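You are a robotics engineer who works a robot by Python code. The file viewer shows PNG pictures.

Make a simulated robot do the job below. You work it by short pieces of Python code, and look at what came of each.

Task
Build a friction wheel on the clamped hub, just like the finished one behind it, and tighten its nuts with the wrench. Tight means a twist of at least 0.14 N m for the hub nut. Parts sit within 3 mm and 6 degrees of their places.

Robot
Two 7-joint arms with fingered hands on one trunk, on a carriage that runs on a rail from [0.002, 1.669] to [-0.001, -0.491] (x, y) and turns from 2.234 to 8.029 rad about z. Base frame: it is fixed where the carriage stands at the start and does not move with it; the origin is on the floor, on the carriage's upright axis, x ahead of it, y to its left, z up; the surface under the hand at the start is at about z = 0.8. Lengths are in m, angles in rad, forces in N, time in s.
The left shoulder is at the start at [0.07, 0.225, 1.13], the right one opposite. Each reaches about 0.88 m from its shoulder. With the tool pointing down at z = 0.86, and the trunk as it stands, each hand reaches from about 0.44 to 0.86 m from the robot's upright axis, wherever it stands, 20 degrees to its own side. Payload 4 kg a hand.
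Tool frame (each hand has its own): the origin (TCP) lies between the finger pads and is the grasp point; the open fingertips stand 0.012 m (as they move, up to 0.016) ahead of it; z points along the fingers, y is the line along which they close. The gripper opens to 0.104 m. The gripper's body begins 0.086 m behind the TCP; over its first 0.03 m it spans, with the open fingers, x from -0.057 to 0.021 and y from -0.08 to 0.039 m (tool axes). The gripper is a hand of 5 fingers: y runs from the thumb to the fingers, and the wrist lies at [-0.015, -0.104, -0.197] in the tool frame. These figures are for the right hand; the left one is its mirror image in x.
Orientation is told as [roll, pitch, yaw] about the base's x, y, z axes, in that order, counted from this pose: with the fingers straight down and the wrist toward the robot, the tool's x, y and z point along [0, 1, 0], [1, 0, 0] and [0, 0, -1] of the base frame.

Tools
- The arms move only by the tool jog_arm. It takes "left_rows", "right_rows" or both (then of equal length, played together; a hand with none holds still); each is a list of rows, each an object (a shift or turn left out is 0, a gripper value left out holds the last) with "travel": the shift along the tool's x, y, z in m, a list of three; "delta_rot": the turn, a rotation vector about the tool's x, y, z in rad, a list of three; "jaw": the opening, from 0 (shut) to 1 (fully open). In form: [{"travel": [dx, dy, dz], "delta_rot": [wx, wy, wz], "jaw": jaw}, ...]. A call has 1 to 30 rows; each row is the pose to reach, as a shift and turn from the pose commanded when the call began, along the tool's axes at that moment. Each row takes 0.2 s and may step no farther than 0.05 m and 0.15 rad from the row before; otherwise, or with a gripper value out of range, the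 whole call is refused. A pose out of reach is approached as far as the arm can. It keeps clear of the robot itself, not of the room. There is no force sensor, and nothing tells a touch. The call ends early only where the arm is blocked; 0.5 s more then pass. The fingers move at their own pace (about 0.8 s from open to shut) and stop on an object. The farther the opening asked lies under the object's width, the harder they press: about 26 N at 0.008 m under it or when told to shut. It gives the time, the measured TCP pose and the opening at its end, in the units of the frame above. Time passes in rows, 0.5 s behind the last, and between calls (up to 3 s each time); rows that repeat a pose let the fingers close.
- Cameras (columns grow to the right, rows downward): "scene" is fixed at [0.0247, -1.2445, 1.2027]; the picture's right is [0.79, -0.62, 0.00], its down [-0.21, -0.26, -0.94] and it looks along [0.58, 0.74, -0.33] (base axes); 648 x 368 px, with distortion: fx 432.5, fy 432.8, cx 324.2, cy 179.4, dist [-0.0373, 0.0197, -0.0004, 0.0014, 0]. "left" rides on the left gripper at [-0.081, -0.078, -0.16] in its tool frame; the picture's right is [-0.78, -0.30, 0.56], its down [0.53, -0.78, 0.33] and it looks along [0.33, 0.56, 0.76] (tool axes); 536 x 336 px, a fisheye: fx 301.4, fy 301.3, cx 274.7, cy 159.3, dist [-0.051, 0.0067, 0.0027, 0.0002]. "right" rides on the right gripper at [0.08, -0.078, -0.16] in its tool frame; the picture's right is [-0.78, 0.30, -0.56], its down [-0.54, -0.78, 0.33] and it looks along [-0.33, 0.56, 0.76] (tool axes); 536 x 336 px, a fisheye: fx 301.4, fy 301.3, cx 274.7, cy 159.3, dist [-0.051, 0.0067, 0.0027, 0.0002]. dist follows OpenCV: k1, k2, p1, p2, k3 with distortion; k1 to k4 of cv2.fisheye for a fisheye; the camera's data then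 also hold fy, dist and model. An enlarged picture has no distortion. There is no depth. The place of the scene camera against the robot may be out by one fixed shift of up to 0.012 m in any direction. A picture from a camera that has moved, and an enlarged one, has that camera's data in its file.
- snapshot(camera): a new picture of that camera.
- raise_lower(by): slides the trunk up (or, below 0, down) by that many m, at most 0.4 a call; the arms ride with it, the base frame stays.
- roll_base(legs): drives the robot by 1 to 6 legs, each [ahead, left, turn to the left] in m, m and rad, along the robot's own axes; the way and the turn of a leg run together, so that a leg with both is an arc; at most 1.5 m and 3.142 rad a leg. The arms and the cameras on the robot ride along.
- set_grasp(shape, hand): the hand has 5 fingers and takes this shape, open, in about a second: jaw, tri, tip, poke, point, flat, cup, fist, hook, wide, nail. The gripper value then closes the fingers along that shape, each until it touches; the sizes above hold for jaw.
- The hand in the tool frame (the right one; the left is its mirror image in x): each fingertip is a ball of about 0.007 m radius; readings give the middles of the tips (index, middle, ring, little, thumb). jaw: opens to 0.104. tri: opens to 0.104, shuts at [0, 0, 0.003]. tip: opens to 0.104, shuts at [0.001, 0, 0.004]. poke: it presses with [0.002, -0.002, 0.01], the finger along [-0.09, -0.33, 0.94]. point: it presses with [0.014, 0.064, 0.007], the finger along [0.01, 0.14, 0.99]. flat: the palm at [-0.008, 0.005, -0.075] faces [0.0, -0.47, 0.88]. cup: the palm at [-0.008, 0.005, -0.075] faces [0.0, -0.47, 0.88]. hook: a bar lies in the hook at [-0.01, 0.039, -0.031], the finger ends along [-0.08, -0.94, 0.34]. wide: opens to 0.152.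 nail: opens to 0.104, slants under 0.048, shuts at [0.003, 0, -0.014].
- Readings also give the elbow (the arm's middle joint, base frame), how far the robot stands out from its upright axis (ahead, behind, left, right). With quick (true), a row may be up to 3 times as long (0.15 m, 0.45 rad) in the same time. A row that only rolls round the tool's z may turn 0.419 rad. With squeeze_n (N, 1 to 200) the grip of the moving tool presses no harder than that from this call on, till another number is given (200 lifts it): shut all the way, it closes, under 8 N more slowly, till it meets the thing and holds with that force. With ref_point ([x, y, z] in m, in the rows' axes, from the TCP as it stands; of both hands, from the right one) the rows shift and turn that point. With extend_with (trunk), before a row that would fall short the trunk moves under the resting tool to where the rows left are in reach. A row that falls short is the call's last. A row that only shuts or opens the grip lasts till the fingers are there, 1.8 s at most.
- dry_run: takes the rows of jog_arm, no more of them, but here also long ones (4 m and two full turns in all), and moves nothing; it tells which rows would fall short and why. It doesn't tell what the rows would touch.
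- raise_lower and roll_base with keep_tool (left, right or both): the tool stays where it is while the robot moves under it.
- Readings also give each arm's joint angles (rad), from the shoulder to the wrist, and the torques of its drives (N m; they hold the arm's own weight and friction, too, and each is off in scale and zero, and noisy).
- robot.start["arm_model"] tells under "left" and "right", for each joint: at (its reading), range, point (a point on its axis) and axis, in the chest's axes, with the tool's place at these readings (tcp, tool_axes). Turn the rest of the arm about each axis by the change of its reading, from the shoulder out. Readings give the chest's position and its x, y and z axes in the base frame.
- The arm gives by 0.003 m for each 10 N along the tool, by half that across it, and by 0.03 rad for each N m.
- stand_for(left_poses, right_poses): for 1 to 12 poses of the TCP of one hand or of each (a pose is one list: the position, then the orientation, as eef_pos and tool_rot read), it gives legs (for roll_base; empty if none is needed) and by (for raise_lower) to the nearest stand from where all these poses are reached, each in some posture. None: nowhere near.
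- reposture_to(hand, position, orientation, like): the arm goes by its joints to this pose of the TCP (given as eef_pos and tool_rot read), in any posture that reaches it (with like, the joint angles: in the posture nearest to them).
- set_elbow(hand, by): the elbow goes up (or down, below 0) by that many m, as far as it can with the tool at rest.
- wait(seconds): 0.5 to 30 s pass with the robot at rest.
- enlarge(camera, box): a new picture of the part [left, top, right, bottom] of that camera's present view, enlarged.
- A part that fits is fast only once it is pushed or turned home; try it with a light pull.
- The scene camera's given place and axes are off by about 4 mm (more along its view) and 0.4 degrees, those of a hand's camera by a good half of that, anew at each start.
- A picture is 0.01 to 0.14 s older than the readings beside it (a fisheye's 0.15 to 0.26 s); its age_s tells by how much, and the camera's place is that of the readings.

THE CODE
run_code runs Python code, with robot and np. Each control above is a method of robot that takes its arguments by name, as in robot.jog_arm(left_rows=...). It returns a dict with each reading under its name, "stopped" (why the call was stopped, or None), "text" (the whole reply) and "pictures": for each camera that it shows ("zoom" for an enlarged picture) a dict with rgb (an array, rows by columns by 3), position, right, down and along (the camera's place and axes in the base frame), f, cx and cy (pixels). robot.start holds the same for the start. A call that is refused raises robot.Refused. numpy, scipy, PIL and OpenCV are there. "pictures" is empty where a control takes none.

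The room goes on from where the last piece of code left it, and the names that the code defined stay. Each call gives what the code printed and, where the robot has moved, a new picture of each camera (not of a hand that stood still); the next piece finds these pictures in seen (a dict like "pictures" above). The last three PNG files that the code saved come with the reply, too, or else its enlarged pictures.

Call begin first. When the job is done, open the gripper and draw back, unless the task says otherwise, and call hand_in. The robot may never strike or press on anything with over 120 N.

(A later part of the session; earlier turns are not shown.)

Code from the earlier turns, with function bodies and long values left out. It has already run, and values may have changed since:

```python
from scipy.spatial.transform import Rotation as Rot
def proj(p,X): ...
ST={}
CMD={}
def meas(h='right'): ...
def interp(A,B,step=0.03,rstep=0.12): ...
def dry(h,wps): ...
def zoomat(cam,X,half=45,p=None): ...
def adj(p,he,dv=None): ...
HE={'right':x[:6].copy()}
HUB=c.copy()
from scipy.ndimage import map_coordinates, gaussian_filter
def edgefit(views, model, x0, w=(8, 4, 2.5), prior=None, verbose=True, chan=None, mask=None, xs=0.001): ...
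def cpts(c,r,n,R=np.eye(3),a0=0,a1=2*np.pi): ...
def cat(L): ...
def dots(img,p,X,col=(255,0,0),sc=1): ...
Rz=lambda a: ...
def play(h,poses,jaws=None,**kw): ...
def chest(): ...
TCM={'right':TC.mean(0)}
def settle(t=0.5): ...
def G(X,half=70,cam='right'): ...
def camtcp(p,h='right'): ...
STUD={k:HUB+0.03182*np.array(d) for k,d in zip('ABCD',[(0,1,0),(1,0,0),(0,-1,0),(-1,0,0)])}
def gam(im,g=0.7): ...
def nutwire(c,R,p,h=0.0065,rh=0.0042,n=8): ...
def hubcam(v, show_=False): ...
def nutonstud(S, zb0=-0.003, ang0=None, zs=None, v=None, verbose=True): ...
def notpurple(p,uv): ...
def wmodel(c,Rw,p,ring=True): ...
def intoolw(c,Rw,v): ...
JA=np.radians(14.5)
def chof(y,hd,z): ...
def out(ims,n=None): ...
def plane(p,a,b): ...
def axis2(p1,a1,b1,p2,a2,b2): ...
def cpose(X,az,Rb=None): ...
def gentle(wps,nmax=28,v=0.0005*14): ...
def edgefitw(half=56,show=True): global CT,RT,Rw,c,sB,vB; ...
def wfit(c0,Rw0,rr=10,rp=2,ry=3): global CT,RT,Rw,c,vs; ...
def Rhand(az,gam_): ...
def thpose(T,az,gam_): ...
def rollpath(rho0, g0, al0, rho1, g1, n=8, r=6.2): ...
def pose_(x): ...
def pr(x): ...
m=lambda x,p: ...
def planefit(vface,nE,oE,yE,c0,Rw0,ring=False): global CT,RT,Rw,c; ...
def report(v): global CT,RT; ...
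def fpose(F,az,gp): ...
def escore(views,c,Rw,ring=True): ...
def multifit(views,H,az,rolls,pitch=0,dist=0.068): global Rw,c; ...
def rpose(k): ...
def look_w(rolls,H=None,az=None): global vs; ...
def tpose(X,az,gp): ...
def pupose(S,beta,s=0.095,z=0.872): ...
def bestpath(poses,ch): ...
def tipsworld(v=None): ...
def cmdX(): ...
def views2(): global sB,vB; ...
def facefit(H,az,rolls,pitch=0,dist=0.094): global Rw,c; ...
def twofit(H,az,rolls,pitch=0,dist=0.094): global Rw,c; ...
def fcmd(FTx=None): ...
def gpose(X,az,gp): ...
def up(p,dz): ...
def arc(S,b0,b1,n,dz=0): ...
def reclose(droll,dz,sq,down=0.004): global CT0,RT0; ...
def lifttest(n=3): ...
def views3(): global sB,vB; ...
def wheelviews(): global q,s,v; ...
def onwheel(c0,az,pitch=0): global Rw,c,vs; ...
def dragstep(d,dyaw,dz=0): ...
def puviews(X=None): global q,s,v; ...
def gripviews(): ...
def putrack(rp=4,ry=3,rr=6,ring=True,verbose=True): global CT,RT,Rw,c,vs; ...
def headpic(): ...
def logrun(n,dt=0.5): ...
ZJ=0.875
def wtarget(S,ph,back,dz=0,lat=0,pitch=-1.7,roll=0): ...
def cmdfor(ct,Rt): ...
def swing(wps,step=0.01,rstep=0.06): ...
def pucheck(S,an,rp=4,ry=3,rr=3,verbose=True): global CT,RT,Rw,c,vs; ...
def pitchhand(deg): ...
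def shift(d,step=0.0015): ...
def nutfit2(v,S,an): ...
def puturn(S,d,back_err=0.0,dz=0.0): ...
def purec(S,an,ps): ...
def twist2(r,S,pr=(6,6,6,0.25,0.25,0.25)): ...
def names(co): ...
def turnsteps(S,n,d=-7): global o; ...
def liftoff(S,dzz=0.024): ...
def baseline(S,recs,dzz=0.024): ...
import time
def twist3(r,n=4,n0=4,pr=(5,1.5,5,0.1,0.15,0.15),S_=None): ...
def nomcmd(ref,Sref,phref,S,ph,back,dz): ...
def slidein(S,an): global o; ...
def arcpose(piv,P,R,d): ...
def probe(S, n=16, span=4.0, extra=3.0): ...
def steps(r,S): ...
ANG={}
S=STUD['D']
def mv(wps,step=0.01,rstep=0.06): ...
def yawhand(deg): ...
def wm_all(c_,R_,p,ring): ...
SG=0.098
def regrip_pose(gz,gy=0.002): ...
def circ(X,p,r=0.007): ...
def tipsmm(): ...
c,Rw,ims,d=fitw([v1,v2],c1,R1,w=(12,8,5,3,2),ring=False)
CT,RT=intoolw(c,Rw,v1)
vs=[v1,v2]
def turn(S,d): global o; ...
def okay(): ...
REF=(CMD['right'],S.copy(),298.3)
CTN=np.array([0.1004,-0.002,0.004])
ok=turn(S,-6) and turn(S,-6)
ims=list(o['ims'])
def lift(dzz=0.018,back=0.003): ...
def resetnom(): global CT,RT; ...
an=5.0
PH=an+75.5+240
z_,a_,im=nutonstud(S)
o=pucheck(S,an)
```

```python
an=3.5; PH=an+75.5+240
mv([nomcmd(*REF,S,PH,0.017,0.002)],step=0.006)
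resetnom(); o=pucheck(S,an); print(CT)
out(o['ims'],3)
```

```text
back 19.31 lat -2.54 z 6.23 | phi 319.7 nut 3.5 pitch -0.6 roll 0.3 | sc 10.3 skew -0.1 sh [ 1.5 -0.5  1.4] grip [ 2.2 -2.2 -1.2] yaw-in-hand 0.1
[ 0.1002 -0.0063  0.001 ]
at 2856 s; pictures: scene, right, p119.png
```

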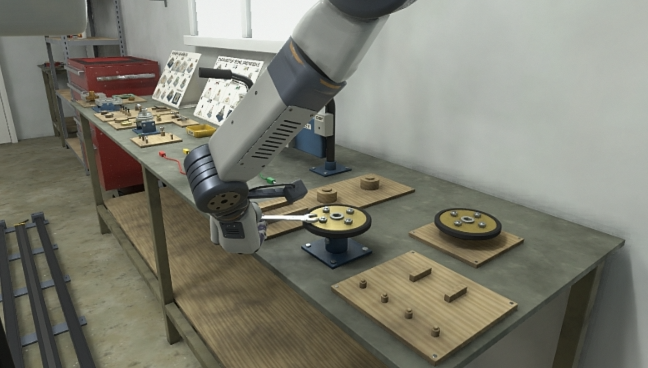

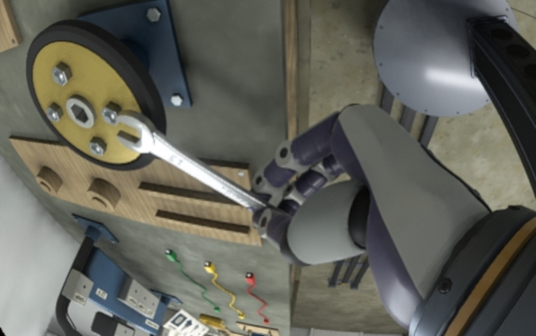

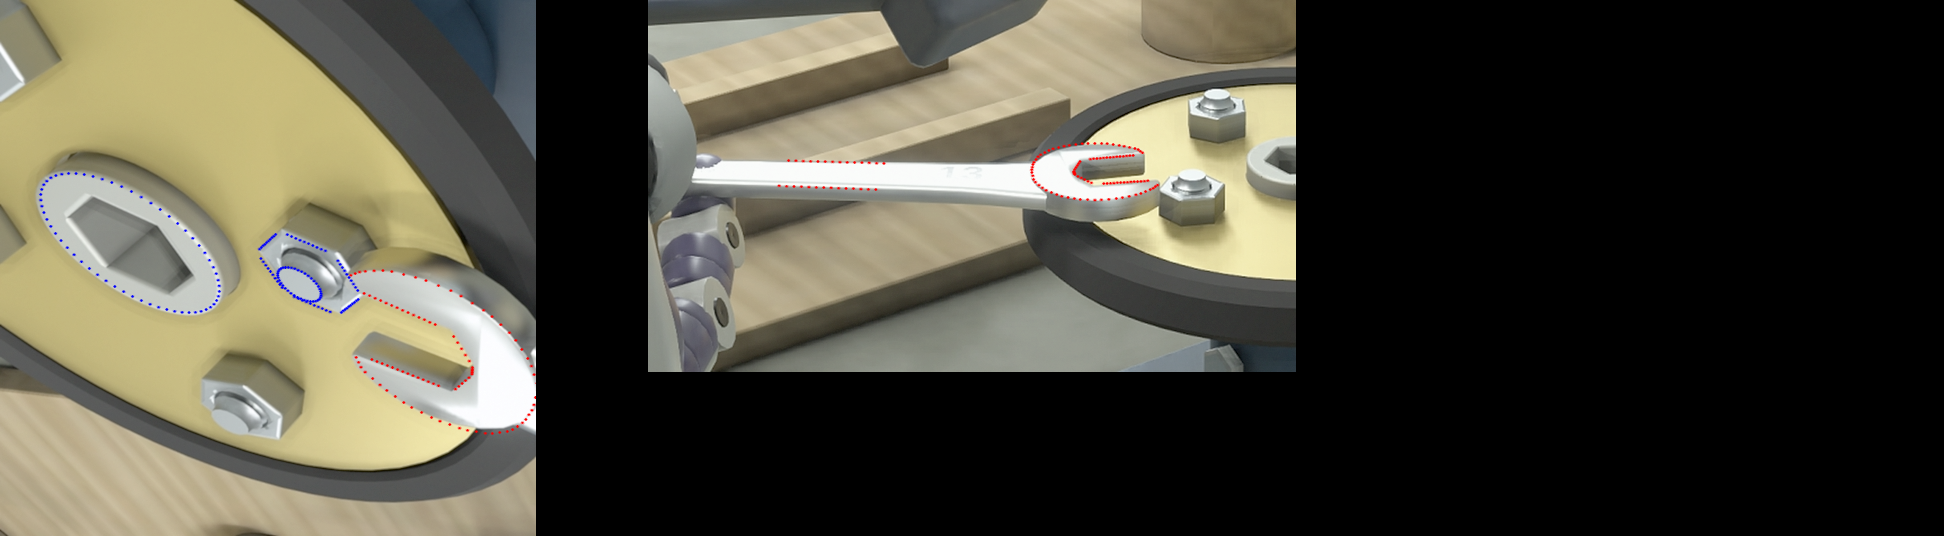

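```python
mv([cmdfor(*wtarget(S,PH,0.016,0.004,pitch=-2.0,roll=0)),cmdfor(*wtarget(S,PH,0.0145,-0.001,pitch=-3.2,roll=0))],step=0.004)
o=pucheck(S,an); ims=list(o['ims'])
def slidein(S,an):
    global o
    if o['z']>0.0015 or abs(o['lat'])>0.003: print('CHECK0'); return False
    P,R=CMD['right']; mv([(P-o['jl']*o['lat']*0.7+o['ja']*(o['back']-0.008),R)],step=0.002); o=pucheck(S,an,rp=2,ry=2)
    if o['back']>0.0105 or abs(o['lat'])>0.002 or o['z']>0.0015: print('CHECK1'); return False
    for k in range(2):
        P,R=CMD['right']; mv([(P-o['jl']*o['lat']*0.5+o['ja']*(o['back']-0.0010),R)],step=0.002); o=pucheck(S,an,rp=2,ry=2)
        if o['back']<0.002: break
    return o['back']<0.0025 and o['z']<0.001
print(slidein(S,an),CT)
out(ims+list(o['ims']),2)
```

```text
back 11.78 lat 12.15 z 1.08 | phi 325.1 nut 3.5 pitch -2.5 roll 1.9 | sc 7.1 skew -0.4 sh [1.2 0.9 2.3] grip [-0.4 -3.5 -0.8] yaw-in-hand 5.9
CHECK0
False [ 0.0967 -0.0106  0.0112]
at 2857 s; pictures: scene, right, p120.png
```

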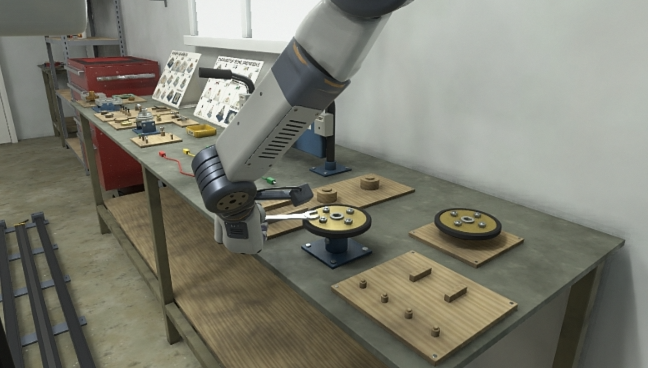

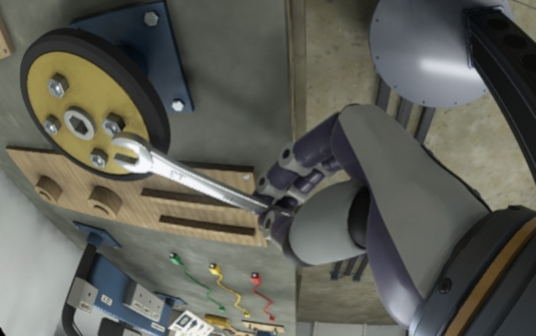

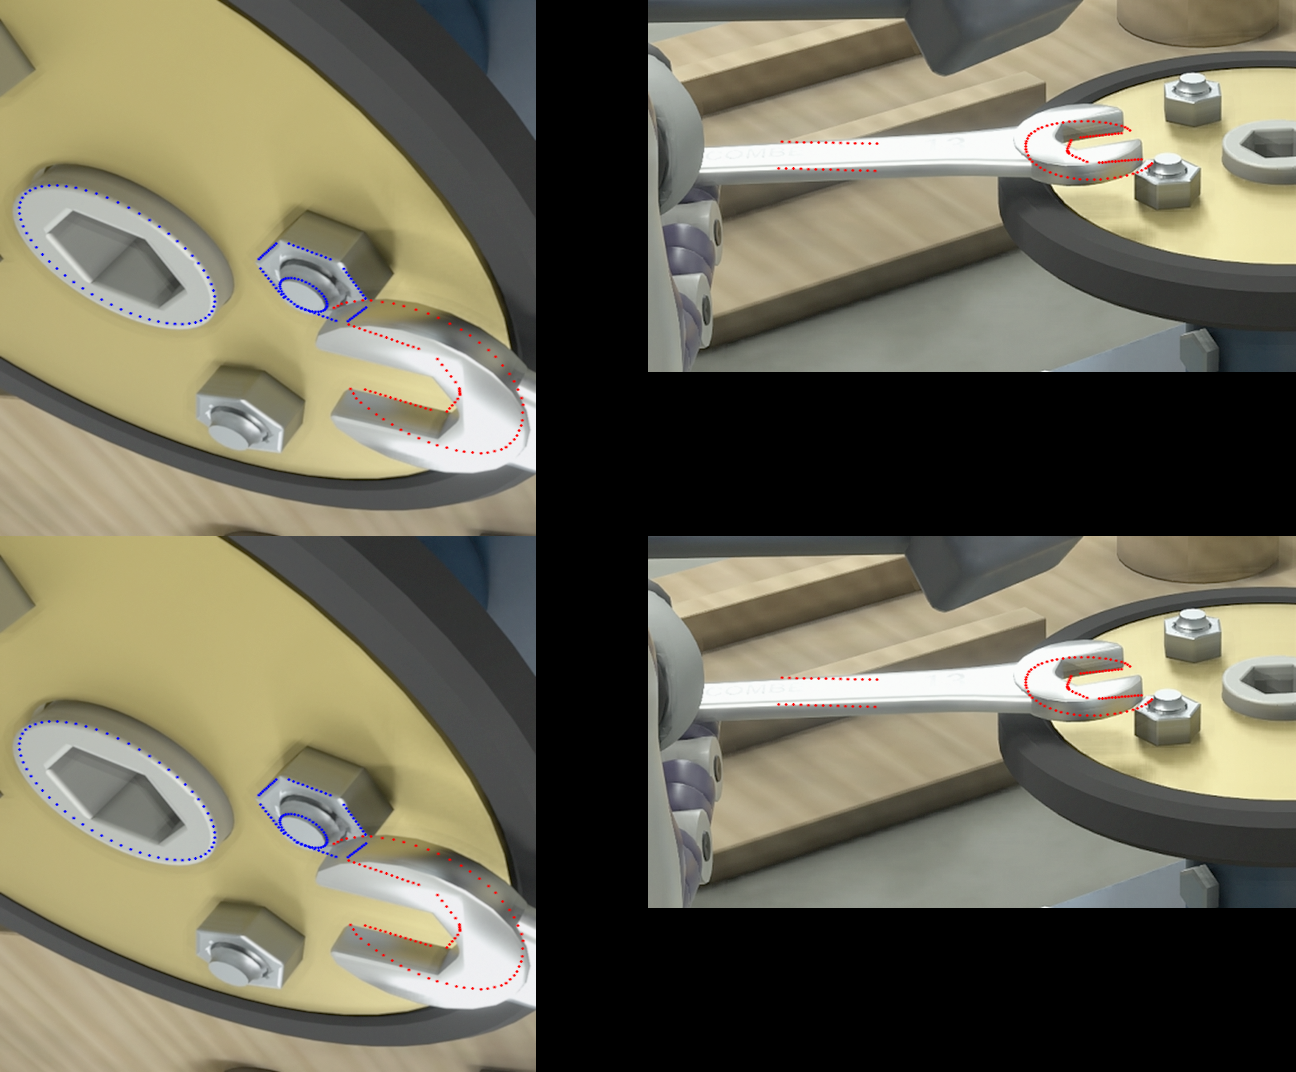

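```python
def widecheck(S,an,pitches=(-4,0,4,8)):
    global CT,RT,c,Rw,o,vs
    best_=None
    for pt in pitches:
        resetnom(); g=CT+RT@np.array([-SG,-0.0026,-0.003]); Q=RT@Rot.from_rotvec([0,-np.radians(pt),0]).as_matrix()@RT.T; CT=g+Q@(CT-g); RT=Q@RT
        o_=pucheck(S,an,rp=2,ry=3,verbose=False)
        if best_ is None or o_['sc']>best_[0]['sc']: best_=(o_,CT,RT,c,Rw,vs)
        if o_['sc']>9.7: break
    o,CT,RT,c,Rw,vs=best_
    print('back %.1f lat %.1f z %.1f phi %.1f pitch %.1f roll %.1f sc %.1f'%(o['back']*1e3,o['lat']*1e3,o['z']*1e3,o['ph'],o['pitch'],o['roll'],o['sc']),'grip',(o['grip']*1e3).round(1),'yaw %.1f'%o['yaw'],'CT',(CT*1e3).round(1),tipsmm())
    return o
o=widecheck(S,an,(6,9))
out(o['ims']+gripviews(),2)
```

```text
back 16.9 lat 1.6 z 11.2 phi 317.7 pitch 6.1 roll 2.4 sc 9.0 grip [-1.5  0.6  2.9] yaw -2.8 CT [ 94.6 -18.8   0.1] [[4.1, 3.3, 1.4], [-9.1, 5.8, 2.3], [-3.9, -3.9, 1.1]]
at 2857 s; pictures: p121.png
```

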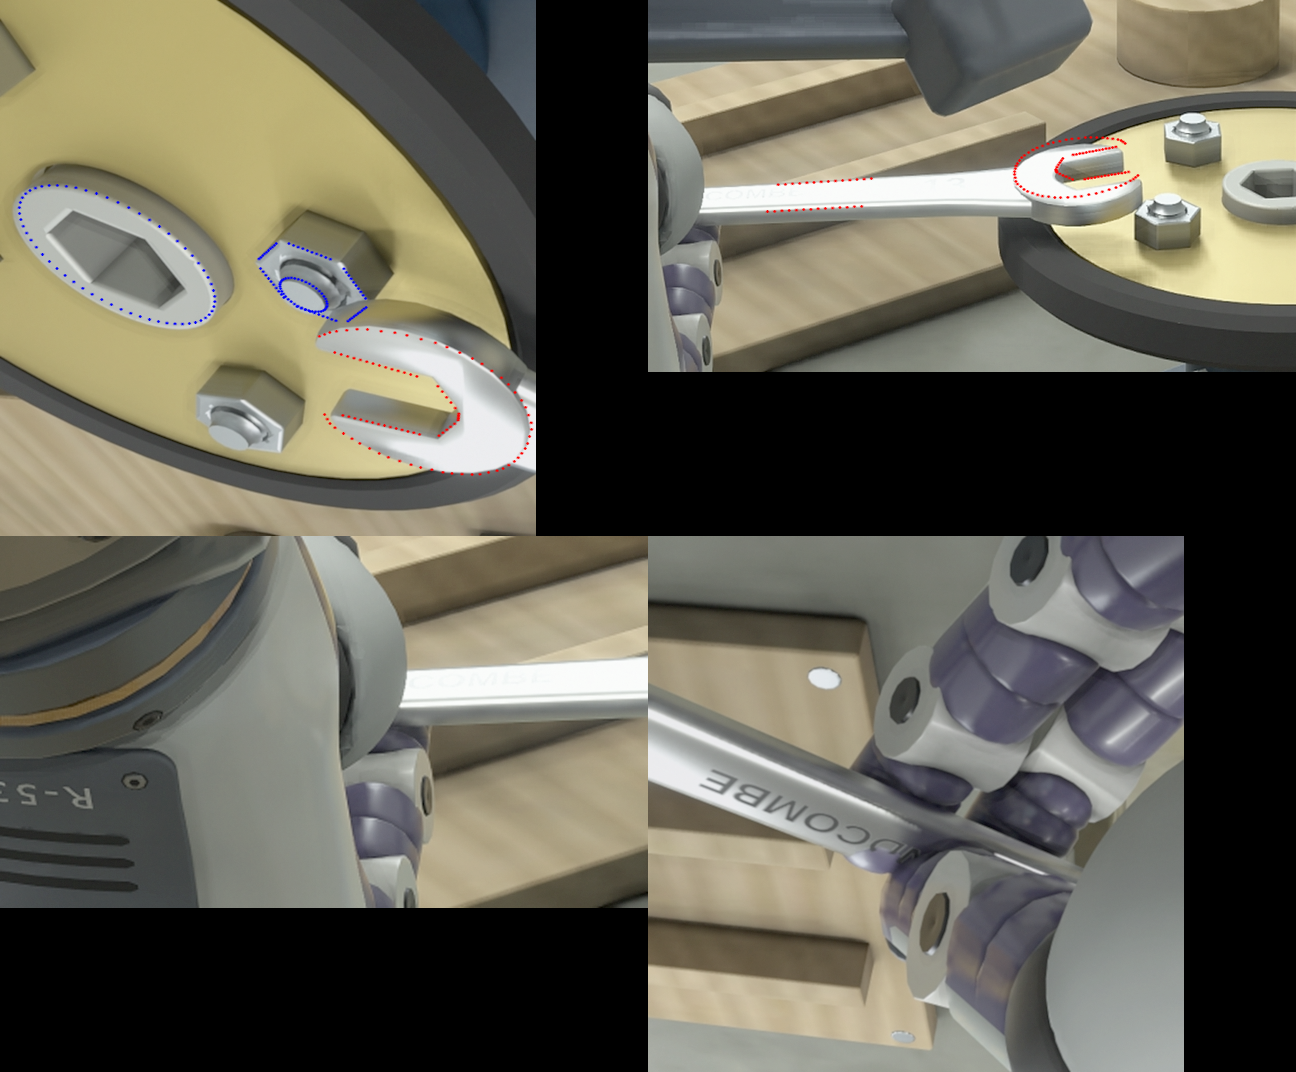

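```python
for k in range(4):
    settle(0.5); o=widecheck(S,an,(8,4,0,11,-4))
    if o['z']<0.002 or abs(o['yaw'])>7 or o['grip'][2]>0.006 or o['pitch']>9: break
out(o['ims']+gripviews(),2)
```

```text
back 16.6 lat 1.9 z 14.6 phi 323.3 pitch 4.5 roll -3.8 sc 8.5 grip [-0.6 -3.9 -9.1] yaw 3.0 CT [ 95.5 -21.9  -1.7] [[8.3, 0.5, 2.1], [-6.9, 4.7, 2.3], [-2.3, -4.9, 1.2]]
back 17.8 lat -4.0 z 19.6 phi 320.3 pitch 6.6 roll -4.2 sc 6.4 grip [-0.3 -5.4 -9.5] yaw -0.3 CT [ 95.6 -26.   -7.6] [[8.1, 3.6, 2.7], [-8.8, 6.2, 2.0], [-2.7, -3.9, 1.3]]
back 14.1 lat 12.1 z 4.7 phi 324.7 pitch 0.6 roll -1.9 sc 10.6 grip [-1.7 -1.8 -0.9] yaw 5.1 CT [ 95.1 -13.8   9.8] [[8.1, 3.6, 2.7], [-8.8, 6.2, 2.0], [-2.7, -3.9, 1.3]]
back 14.0 lat 12.3 z 4.7 phi 325.2 pitch 0.2 roll -1.7 sc 10.5 grip [-1.6 -2.4 -1.7] yaw 5.6 CT [ 95.1 -13.7  10. ] [[3.6, 4.0, 3.3], [-9.2, 4.7, 2.5], [-2.4, -4.8, 1.2]]
at 2859 s; pictures: scene, p122.png
```

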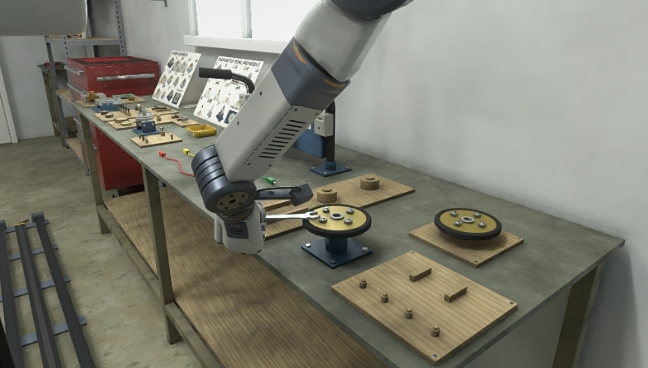

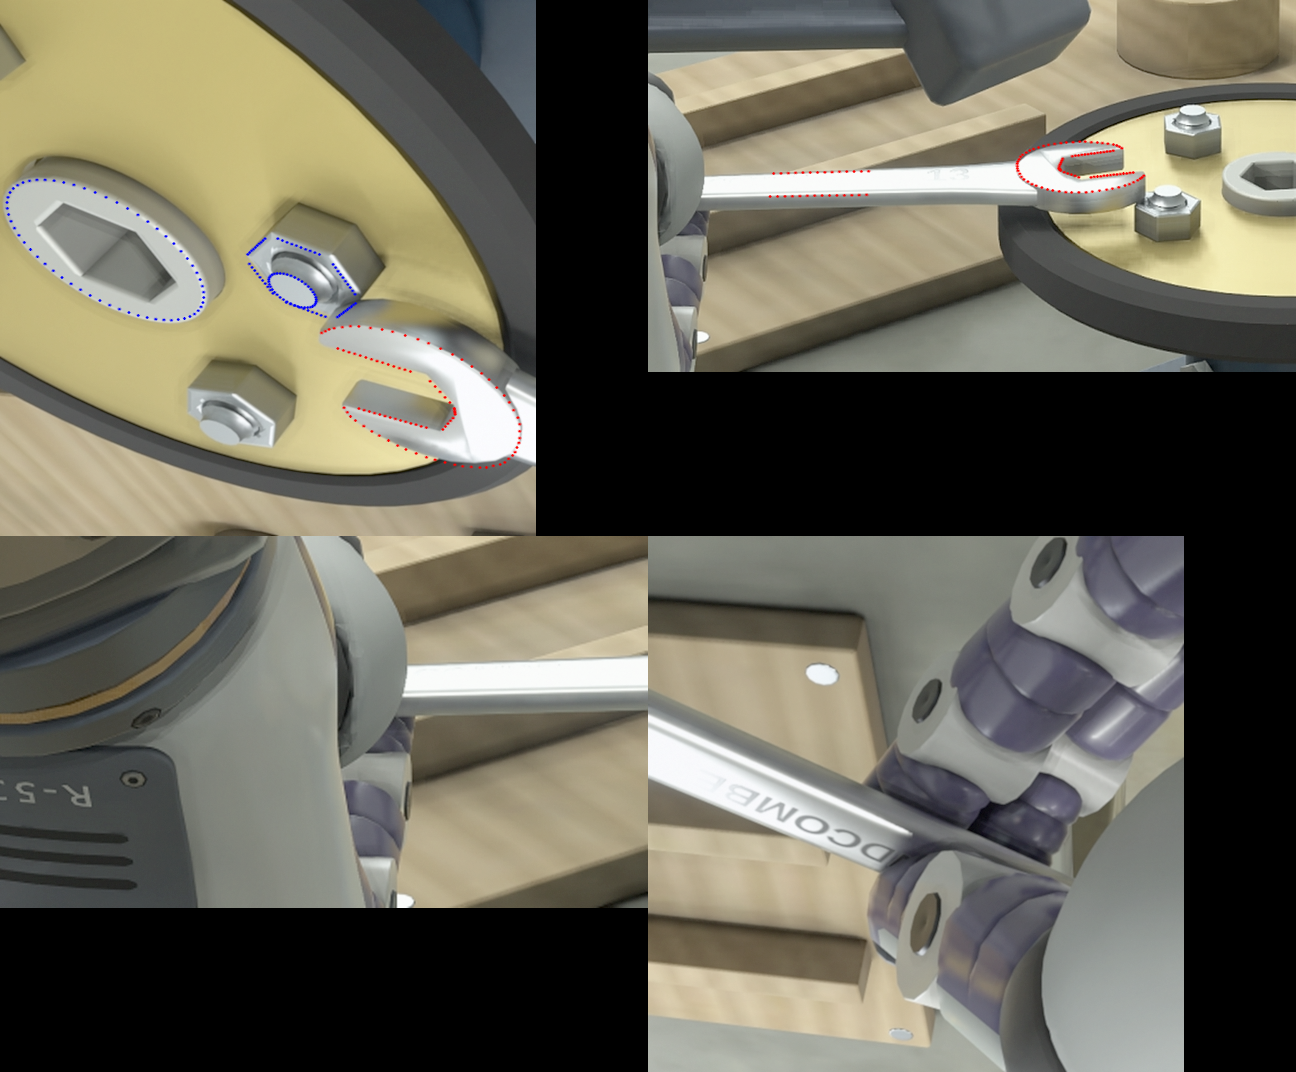

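```python
def chk(S,an):
    global o,CT,RT,c,Rw,vs
    CT_,RT_=CT.copy(),RT.copy(); b=None
    for kw in (dict(rp=3,ry=3),dict(rp=7,ry=8,rr=0)):
        CT,RT=CT_.copy(),RT_.copy(); o_=pucheck(S,an,verbose=False,**kw)
        if b is None or o_['sc']>b[0]['sc']: b=(o_,CT,RT,c,Rw,vs)
        if o_['sc']>9.6: break
    o,CT,RT,c,Rw,vs=b
    print('back %.1f lat %.1f z %.1f phi %.1f pitch %.1f roll %.1f sc %.1f'%(o['back']*1e3,o['lat']*1e3,o['z']*1e3,o['ph'],o['pitch'],o['roll'],o['sc']),'grip',(o['grip']*1e3).round(1),'yaw %.1f'%o['yaw'],'CT',(CT*1e3).round(1))
    return o
def engage(S,an,PH,n=5):
    for k in range(n):
        if o['sc']<9.3 or abs(o['yaw'])>12 or not -0.006<o['grip'][2]<0.008: print('STOP'); return False
        if o['back']<0.0022 and o['z']<0.001 and abs(o['lat'])<0.001: return True
        P,R=CMD['right']
        if o['z']<0.002 and abs(o['lat'])<0.003:
            tb=0.007 if o['back']>0.0105 else 0.001
            mv([(P-o['jl']*o['lat']*0.7+o['ja']*(o['back']-tb)-np.array([0,0,max(0,o['z'])]),R)],step=0.003)
        elif o['z']>=0.002:
            mv([cmdfor(*wtarget(S,PH,0.015,min(o['z'],0.004),pitch=-1.5,roll=o['roll']*0.5)),cmdfor(*wtarget(S,PH,0.0145,-0.0005,pitch=-2.5,roll=o['roll']*0.5))],step=0.006)
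        else:
            mv([(P+np.array([0,0,0.003])+o['ja']*min(0,o['back']-0.016),R),cmdfor(*wtarget(S,PH,0.016,0.003,pitch=-1.5,roll=o['roll']*0.5)),cmdfor(*wtarget(S,PH,0.0145,-0.0005,pitch=-2.5,roll=o['roll']*0.5))],step=0.006)
        chk(S,an)
    return o['back']<0.0022 and o['z']<0.001
t0=time.time(); print(engage(S,an,PH,4),time.time()-t0)
out(o['ims']+gripviews(),2)
```

```text
back 11.8 lat 12.1 z 4.7 phi 325.0 pitch -0.2 roll -0.5 sc 10.5 grip [-0.6 -2.4 -0.9] yaw 10.7 CT [ 94.  -18.7  19.3]
back 8.3 lat 15.2 z 4.1 phi 327.2 pitch 0.6 roll -1.8 sc 10.2 grip [-0.3 -2.  -0.5] yaw 19.0 CT [ 89.1 -24.7  32.8]
STOP
False 40.86432337760925
at 2861 s; pictures: scene, right, p123.png
```

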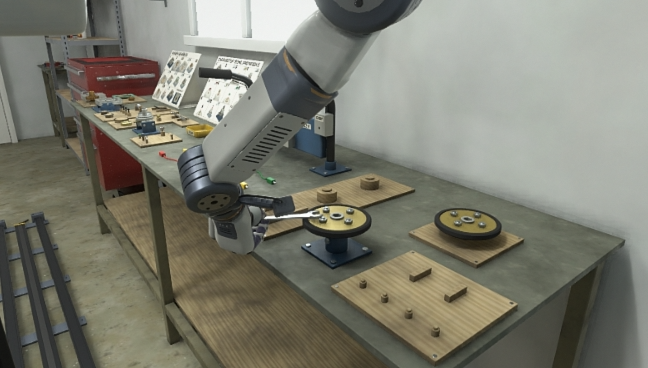

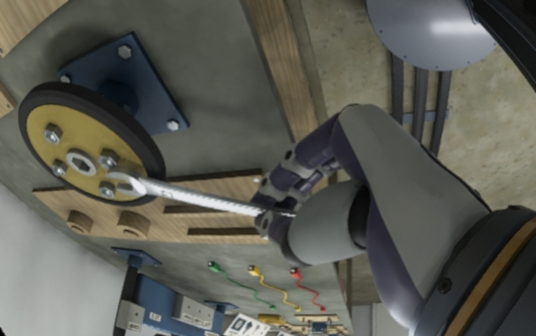

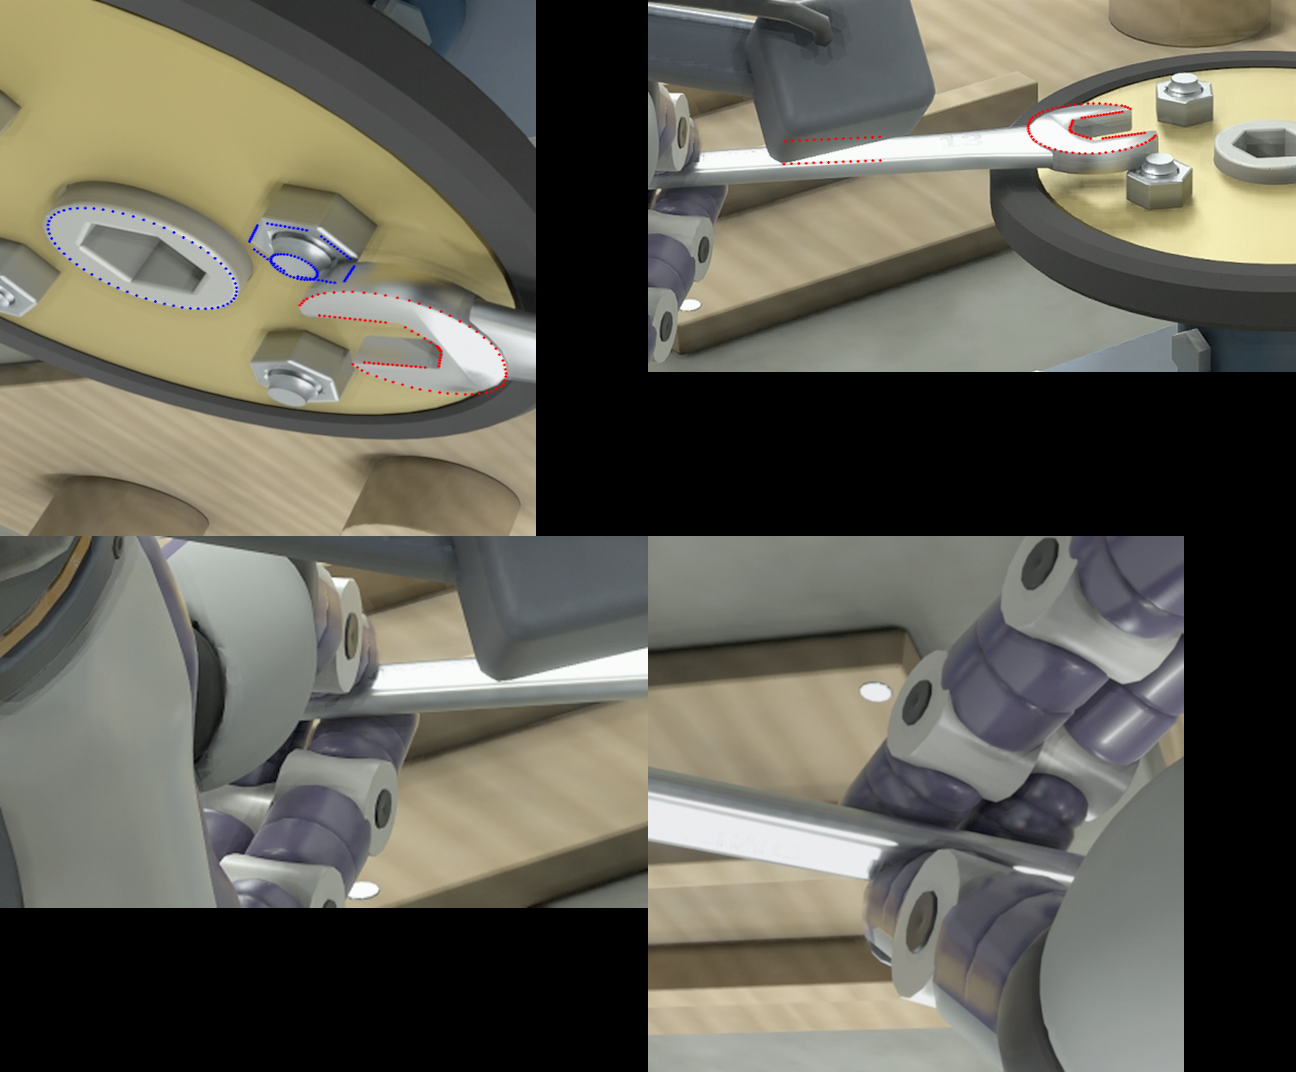

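```python
P,R=CMD['right']
mv([(P-o['ja']*0.013+o['jl']*0.003,R)],step=0.006)
chk(S,an)
out(o['ims']+gripviews(),2)
```

```text
back 22.1 lat 6.2 z 2.6 phi 324.6 pitch -1.5 roll -2.1 sc 10.4 grip [-0.1 -3.6 -5.6] yaw 16.6 CT [ 91.4 -22.6  24.1]
at 2862 s; pictures: scene, right, p124.png
```

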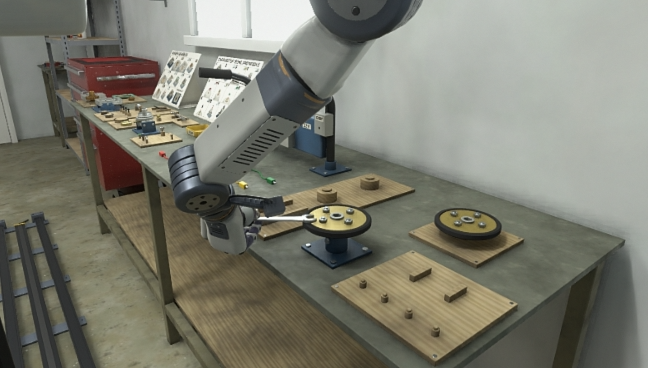

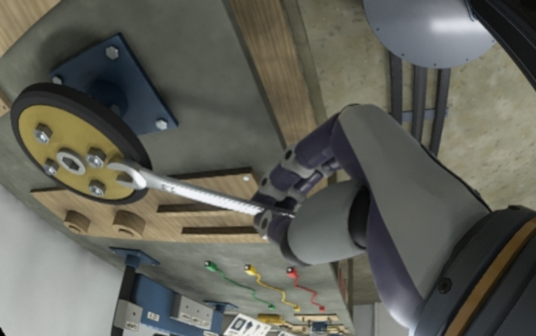

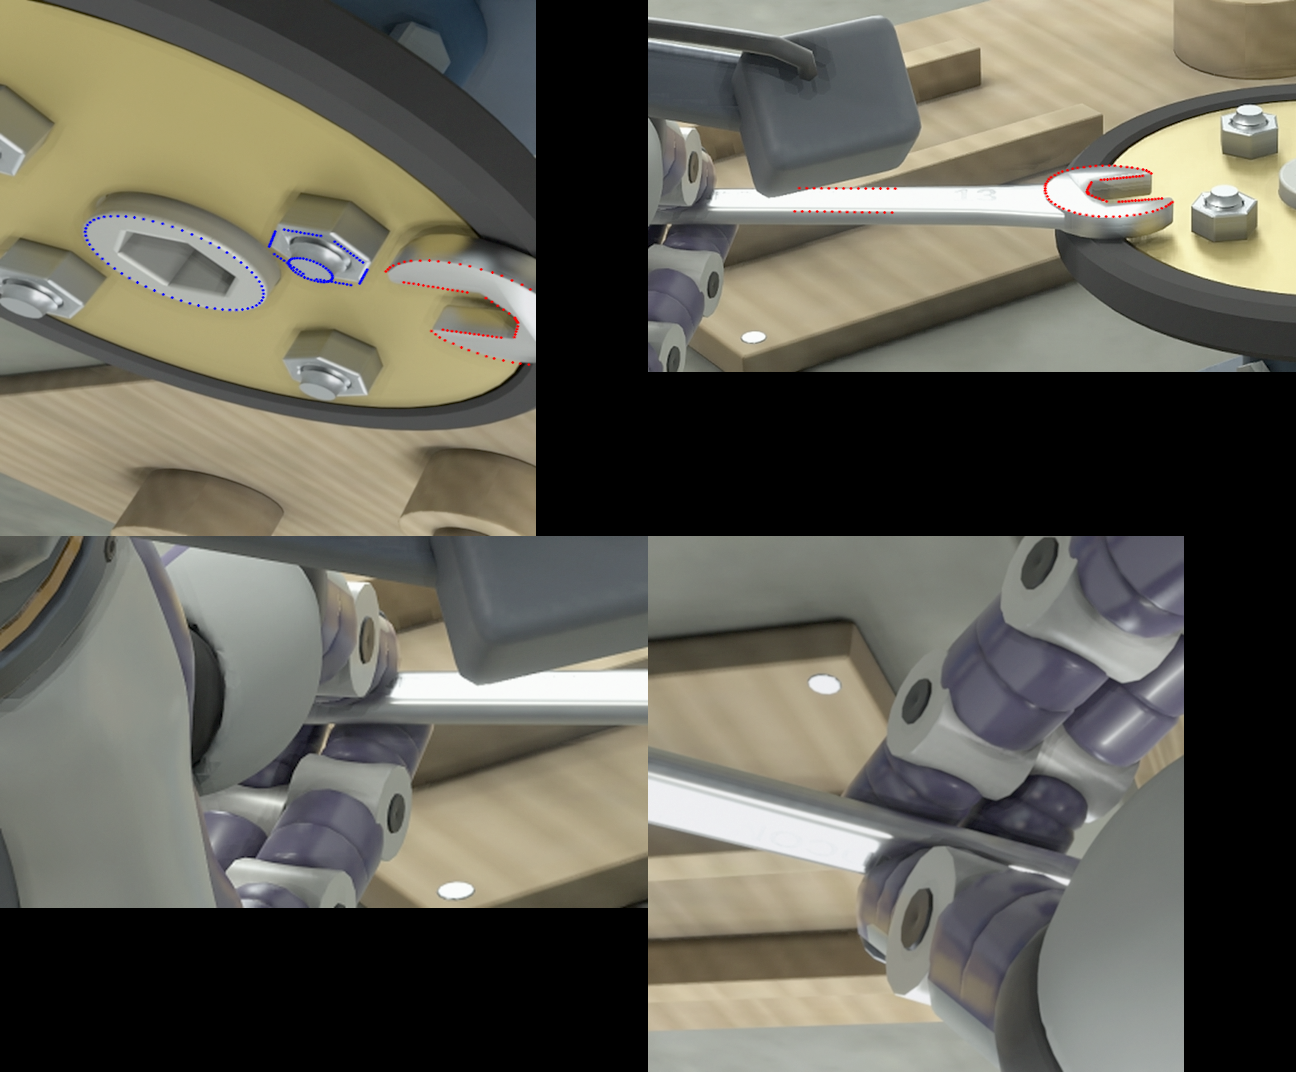

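```python
PH=320
mv([cmdfor(*wtarget(S,PH,0.021,0.0035,pitch=-1.5,roll=-1))],step=0.005)
chk(S,an)
out(o['ims'],2)
```

```text
back 20.5 lat 10.0 z -0.6 phi 320.1 pitch -1.3 roll -0.1 sc 10.4 grip [ 0.  -0.4  3.6] yaw 16.4 CT [ 91.5 -20.3  32.9]
at 2863 s; pictures: scene, right, p125.png
```

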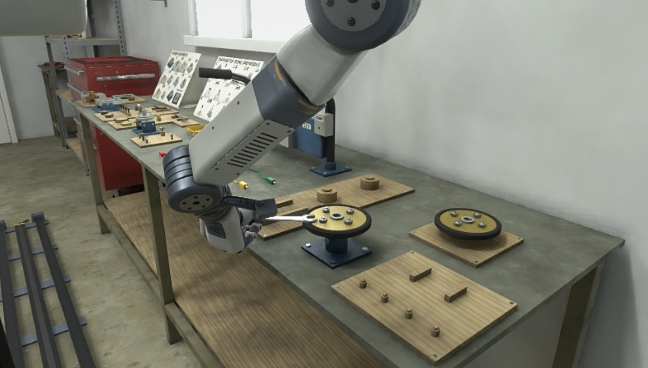

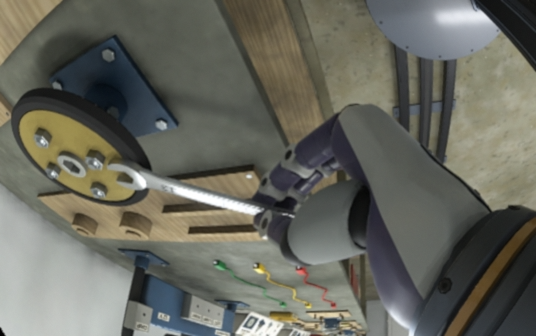

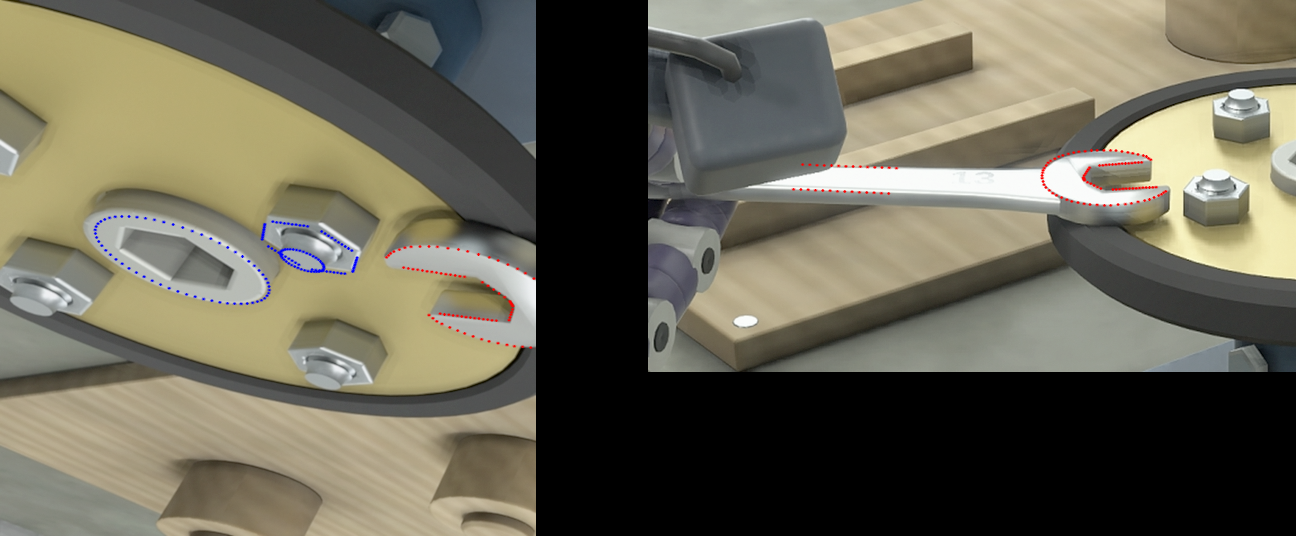

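```python
PL,RL=meas('left'); print(PL,RL.round(2),CMD['left'][0],ST['left_elbow'],ST['right_elbow'],ST['left_joint angles'],chest()[0])
print(TCM.keys(),HE.keys())
a1=robot.snapshot(camera='left')['pictures']['left']; print({k:v for k,v in a1.items() if k!='rgb'})
out([a1['rgb']],1)
```

```text
[ 0.5919 -0.2821  1.3751] [[-0.37  0.93  0.  ]
 [ 0.93  0.37 -0.  ]
 [-0.    0.   -1.  ]] [ 0.5903 -0.2835  1.3747] [0.3013, -0.1339, 1.3788] [0.3275, -0.9224, 1.2279] [1.559, 0.023, -0.871, 1.309, 0.707, -1.902, 0.887] [ 0.0005 -0.485   1.3691]
dict_keys(['right']) dict_keys(['right', 'scene'])
{'position': array([ 0.5483, -0.3871,  1.5357]), 'right': array([ 0.0066, -0.8308, -0.5566]), 'down': array([-0.9183,  0.2151, -0.3321]), 'along': array([ 0.3957,  0.5133, -0.7615]), 'f': 301.4, 'cx': 274.7, 'cy': 159.3, 'fy': 301.3, 'dist': array([-0.051 ,  0.0067,  0.0027,  0.0002]), 'model': 'fisheye', 'age_s': 0.246}
at 2863 s; pictures: p126.png
```

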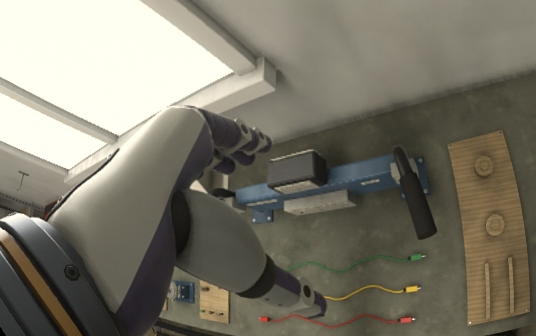

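```python
PL,RL=CMD['left']; camL=np.array([-0.081,-0.078,-0.16]); Rcam=np.array([a1['right'],a1['down'],a1['along']]).T; Rct=RL.T@Rcam
def leftlook(C,u=0.42,v=-0.05):
    d=HUB+np.array([-0.02,0.02,0])-C; d/=np.linalg.norm(d); cur=Rcam@np.array([u,v,1.0]); cur/=np.linalg.norm(cur)
    ax=np.cross(cur,d); Q=Rot.from_rotvec(ax/np.linalg.norm(ax)*np.arccos(cur@d)).as_matrix(); R=Q@RL
    return C-R@camL,R
for C in ([0.52,-0.36,1.36],[0.52,-0.38,1.30]):
    w=leftlook(np.array(C)); print(w[0].round(3),w[1][:,2].round(2),np.degrees(np.linalg.norm(Rot.from_matrix(RL.T@w[1]).as_rotvec())).round(0)); print(dry('left',[w]))
```

```text
[ 0.482 -0.386  1.17 ] [-0.5  -0.55 -0.67] 50.0
every row is in reach
left fingertips at the last pose, as now bent (base frame): [[0.531, -0.396, 1.139], [0.527, -0.383, 1.129], [0.525, -0.366, 1.123], [0.528, -0.343, 1.13], [0.434, -0.383, 1.202]]
[ 0.481 -0.411  1.111] [-0.51 -0.57 -0.65] 52.0
every row is in reach
left fingertips at the last pose, as now bent (base frame): [[0.529, -0.423, 1.08], [0.525, -0.41, 1.07], [0.523, -0.394, 1.063], [0.526, -0.37, 1.07], [0.432, -0.407, 1.144]]
at 2863 s; pictures: scene
```

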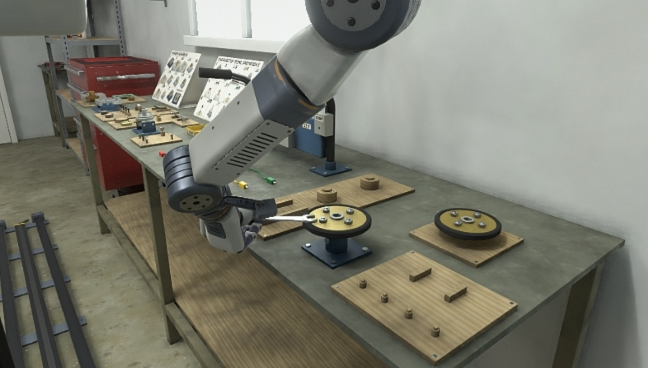

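```python
w=leftlook(np.array([0.52,-0.36,1.36]))
play('left',interp(CMD['left'],w,0.035,0.12)); settle(0.5)
print(meas()[0],chest()[0])
zl=zoomat('left',HUB+np.array([-0.03,0.02,0]),45)
out([gam(zl['rgb'])],1)
```

```text
[ 0.3642 -0.6168  0.8754] [ 0.0006 -0.4853  1.369 ]
at 2865 s; pictures: scene, left, p127.png
```

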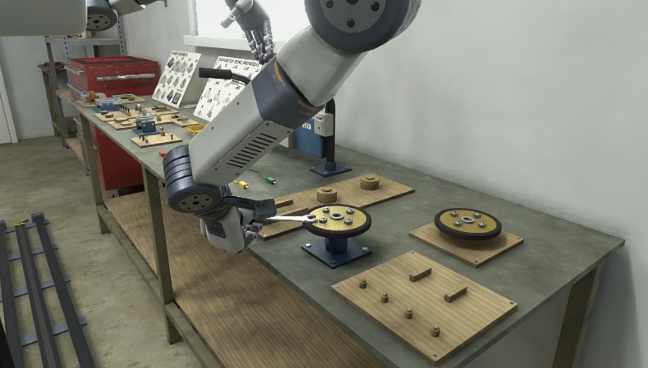

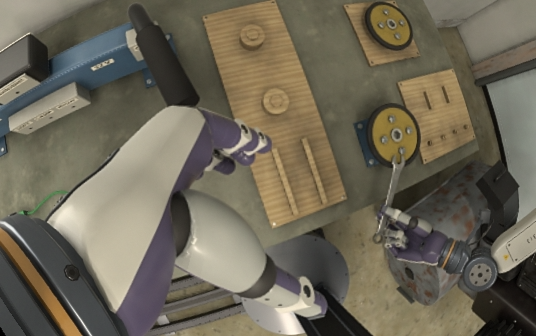

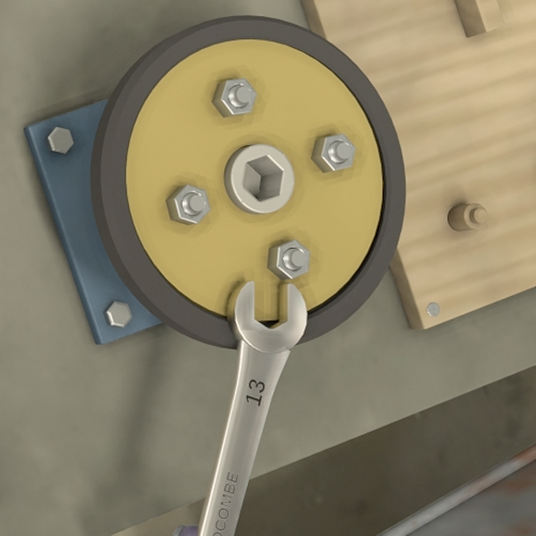

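```python
ANG['D']=3.5; ANG['B']=50.0; print(ANG)
ZN=-0.0088+0.0065
def wheelmodel(x,p,skip=None):
    L=[nutwire(STUD[k]+x+[0,0,ZN],Rz(np.radians(ANG[k])),p) for k in 'ABCD' if k!=skip]+[cpts(HUB+x+[0,0,-0.005],0.013,60)]
    return cat(L)
def reg(p,skip=None,w=(6,4,2.5)):
    q=hubcam(p); s0=q['shift']
    x=edgefit([q],lambda x,p_:wheelmodel(x,p_,skip),np.zeros(3),w=w,verbose=False,prior=lambda x:x/0.002)
    q['position']=q['position']-x; q['shift']=s0+x; return q
def tri(S,key=None,wide=True,verbose=True):
    global c,Rw,CT,RT,vs,o
    P,R=meas(); c0=P+R@CT; Rw0=R@RT
    vl=reg(zoomat('left',(c0-Rw0[:,0]*0.035)*0.6+HUB*0.4,48),key); vr=reg(G(c0-Rw0[:,0]*0.025,100),key); vsn=adj(zoomat('scene',c0-Rw0[:,0]*0.03,48),HE['scene'])
    V=[vr,vl,vsn]; Pc,Rc_=camtcp(vr); c0=Pc+Rc_@CT; Rw0=Rc_@RT; piv=c0+Rw0@np.array([-SG,-0.0026,-0.003])
    GG=[np.gradient(gaussian_filter(p['rgb'].astype(float),(2,2,0)),axis=(0,1)) for p in V]
    def score(c2,R2):
        sc=[]
        for p,(gy,gx) in zip(V,GG):
            X,Xn=wmodel(c2,R2,p,False); uv=proj(p,X); t=proj(p,Xn)-uv; t/=np.linalg.norm(t,axis=1,keepdims=True)+1e-9
            i=np.clip(uv[:,1].round().astype(int),0,gx.shape[0]-1); j=np.clip(uv[:,0].round().astype(int),0,gx.shape[1]-1)
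            sc.append(np.sqrt(np.minimum(np.linalg.norm(gx[i,j]*t[:,1:2]-gy[i,j]*t[:,0:1],axis=-1),10)).mean())
        return sc
    bst=[]; rg=8 if wide else 3
    for a in np.arange(-rg,rg+.1,1.0):
        for b in np.arange(-rg,rg+.1,1.0):
            Q=Rw0@Rot.from_rotvec(np.radians([0,a,b])).as_matrix()@Rw0.T
            for dx in (-0.002,0.0,0.002):
                c2=piv+Q@(c0-piv)+Rw0[:,0]*dx; bst.append((sum(score(c2,Q@Rw0)),c2,Q@Rw0))
    bst.sort(key=lambda t:-t[0]); res=[]
    for _,c2,R2 in bst[:4]+[(0,c0,Rw0)]:
        def m(x,p): return wmodel(x[:3]+(x[6:9] if p is vsn else 0),Rot.from_rotvec(x[3:6]).as_matrix()@R2,p,False)
        x=edgefit(V,m,np.r_[c2,np.zeros(6)],w=(8,5,3,2),verbose=False,mask=notpurple,prior=lambda x:np.r_[x[6:9]/0.0005,x[3:6]/0.3],xs=[1e-3]*3+[0.02]*3+[1e-3]*3)
        R1=Rot.from_rotvec(x[3:6]).as_matrix()@R2; res.append((score(x[:3],R1),x[:3],R1,x[6:9]))
    sc,c,Rw,dsn=max(res,key=lambda t:sum(t[0])); CT,RT=intoolw(c,Rw,vr); vs=[vr,vsn]
    ph=np.arctan2(Rw[1,0],Rw[0,0]); ja=np.array([np.cos(ph+JA),np.sin(ph+JA),0]); jl=np.array([-ja[1],ja[0],0])
    o=dict(back=(S-c)@ja,lat=(c-S)@jl,z=c[2]-ZJ,ph=np.degrees(ph)%360,pitch=np.degrees(np.arcsin(Rw[2,0])),roll=np.degrees(np.arcsin(Rw[2,1])),ja=ja,jl=jl,scs=sc,sc=sum(sc),
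           grip=CT+RT@np.array([-SG,-0.0026,-0.003]),yaw=np.degrees(np.arctan2(RT[2,0],RT[0,0])),hp=np.degrees(np.arcsin(-RT[1,0])))
    o['ims']=[dots(gam(p['rgb']),p,np.vstack([wmodel(c,Rw,p,False)[0]])) for p in V]
    if verbose: print('back %.1f lat %.1f z %.1f phi %.1f pitch %.1f roll %.1f'%(o['back']*1e3,o['lat']*1e3,o['z']*1e3,o['ph'],o['pitch'],o['roll']),'sc',np.round(sc,2),'grip',(o['grip']*1e3).round(1),'yaw %.1f hp %.1f'%(o['yaw'],o['hp']),'dsn',(dsn*1e3).round(1))
    o['V']=V
    return o
t0=time.time(); tri(S); print(time.time()-t0,[ (p.get('shift',np.zeros(3))*1e3).round(1) for p in o['V']])
out(o['ims']+[dots(gam(p['rgb']),p,wheelmodel(np.zeros(3),p)[0]) for p in o['V']],3)
```

```text
{'A': np.float64(23.734945124539305), 'B': 50.0, 'C': np.float64(54.78376998504478), 'D': 3.5}
back 19.0 lat 8.4 z 0.1 phi 322.6 pitch -2.8 roll -0.7 sc [3.15 3.04 3.07] grip [ 1.3 -2.6 -2. ] yaw 19.1 hp 8.5 dsn [-0.4  0.1 -0.1]
13.25153374671936 [array([ 2.3, -0.3,  1.5]), array([1.3, 5.3, 8.8]), array([0., 0., 0.])]
at 2865 s; pictures: p128.png
```

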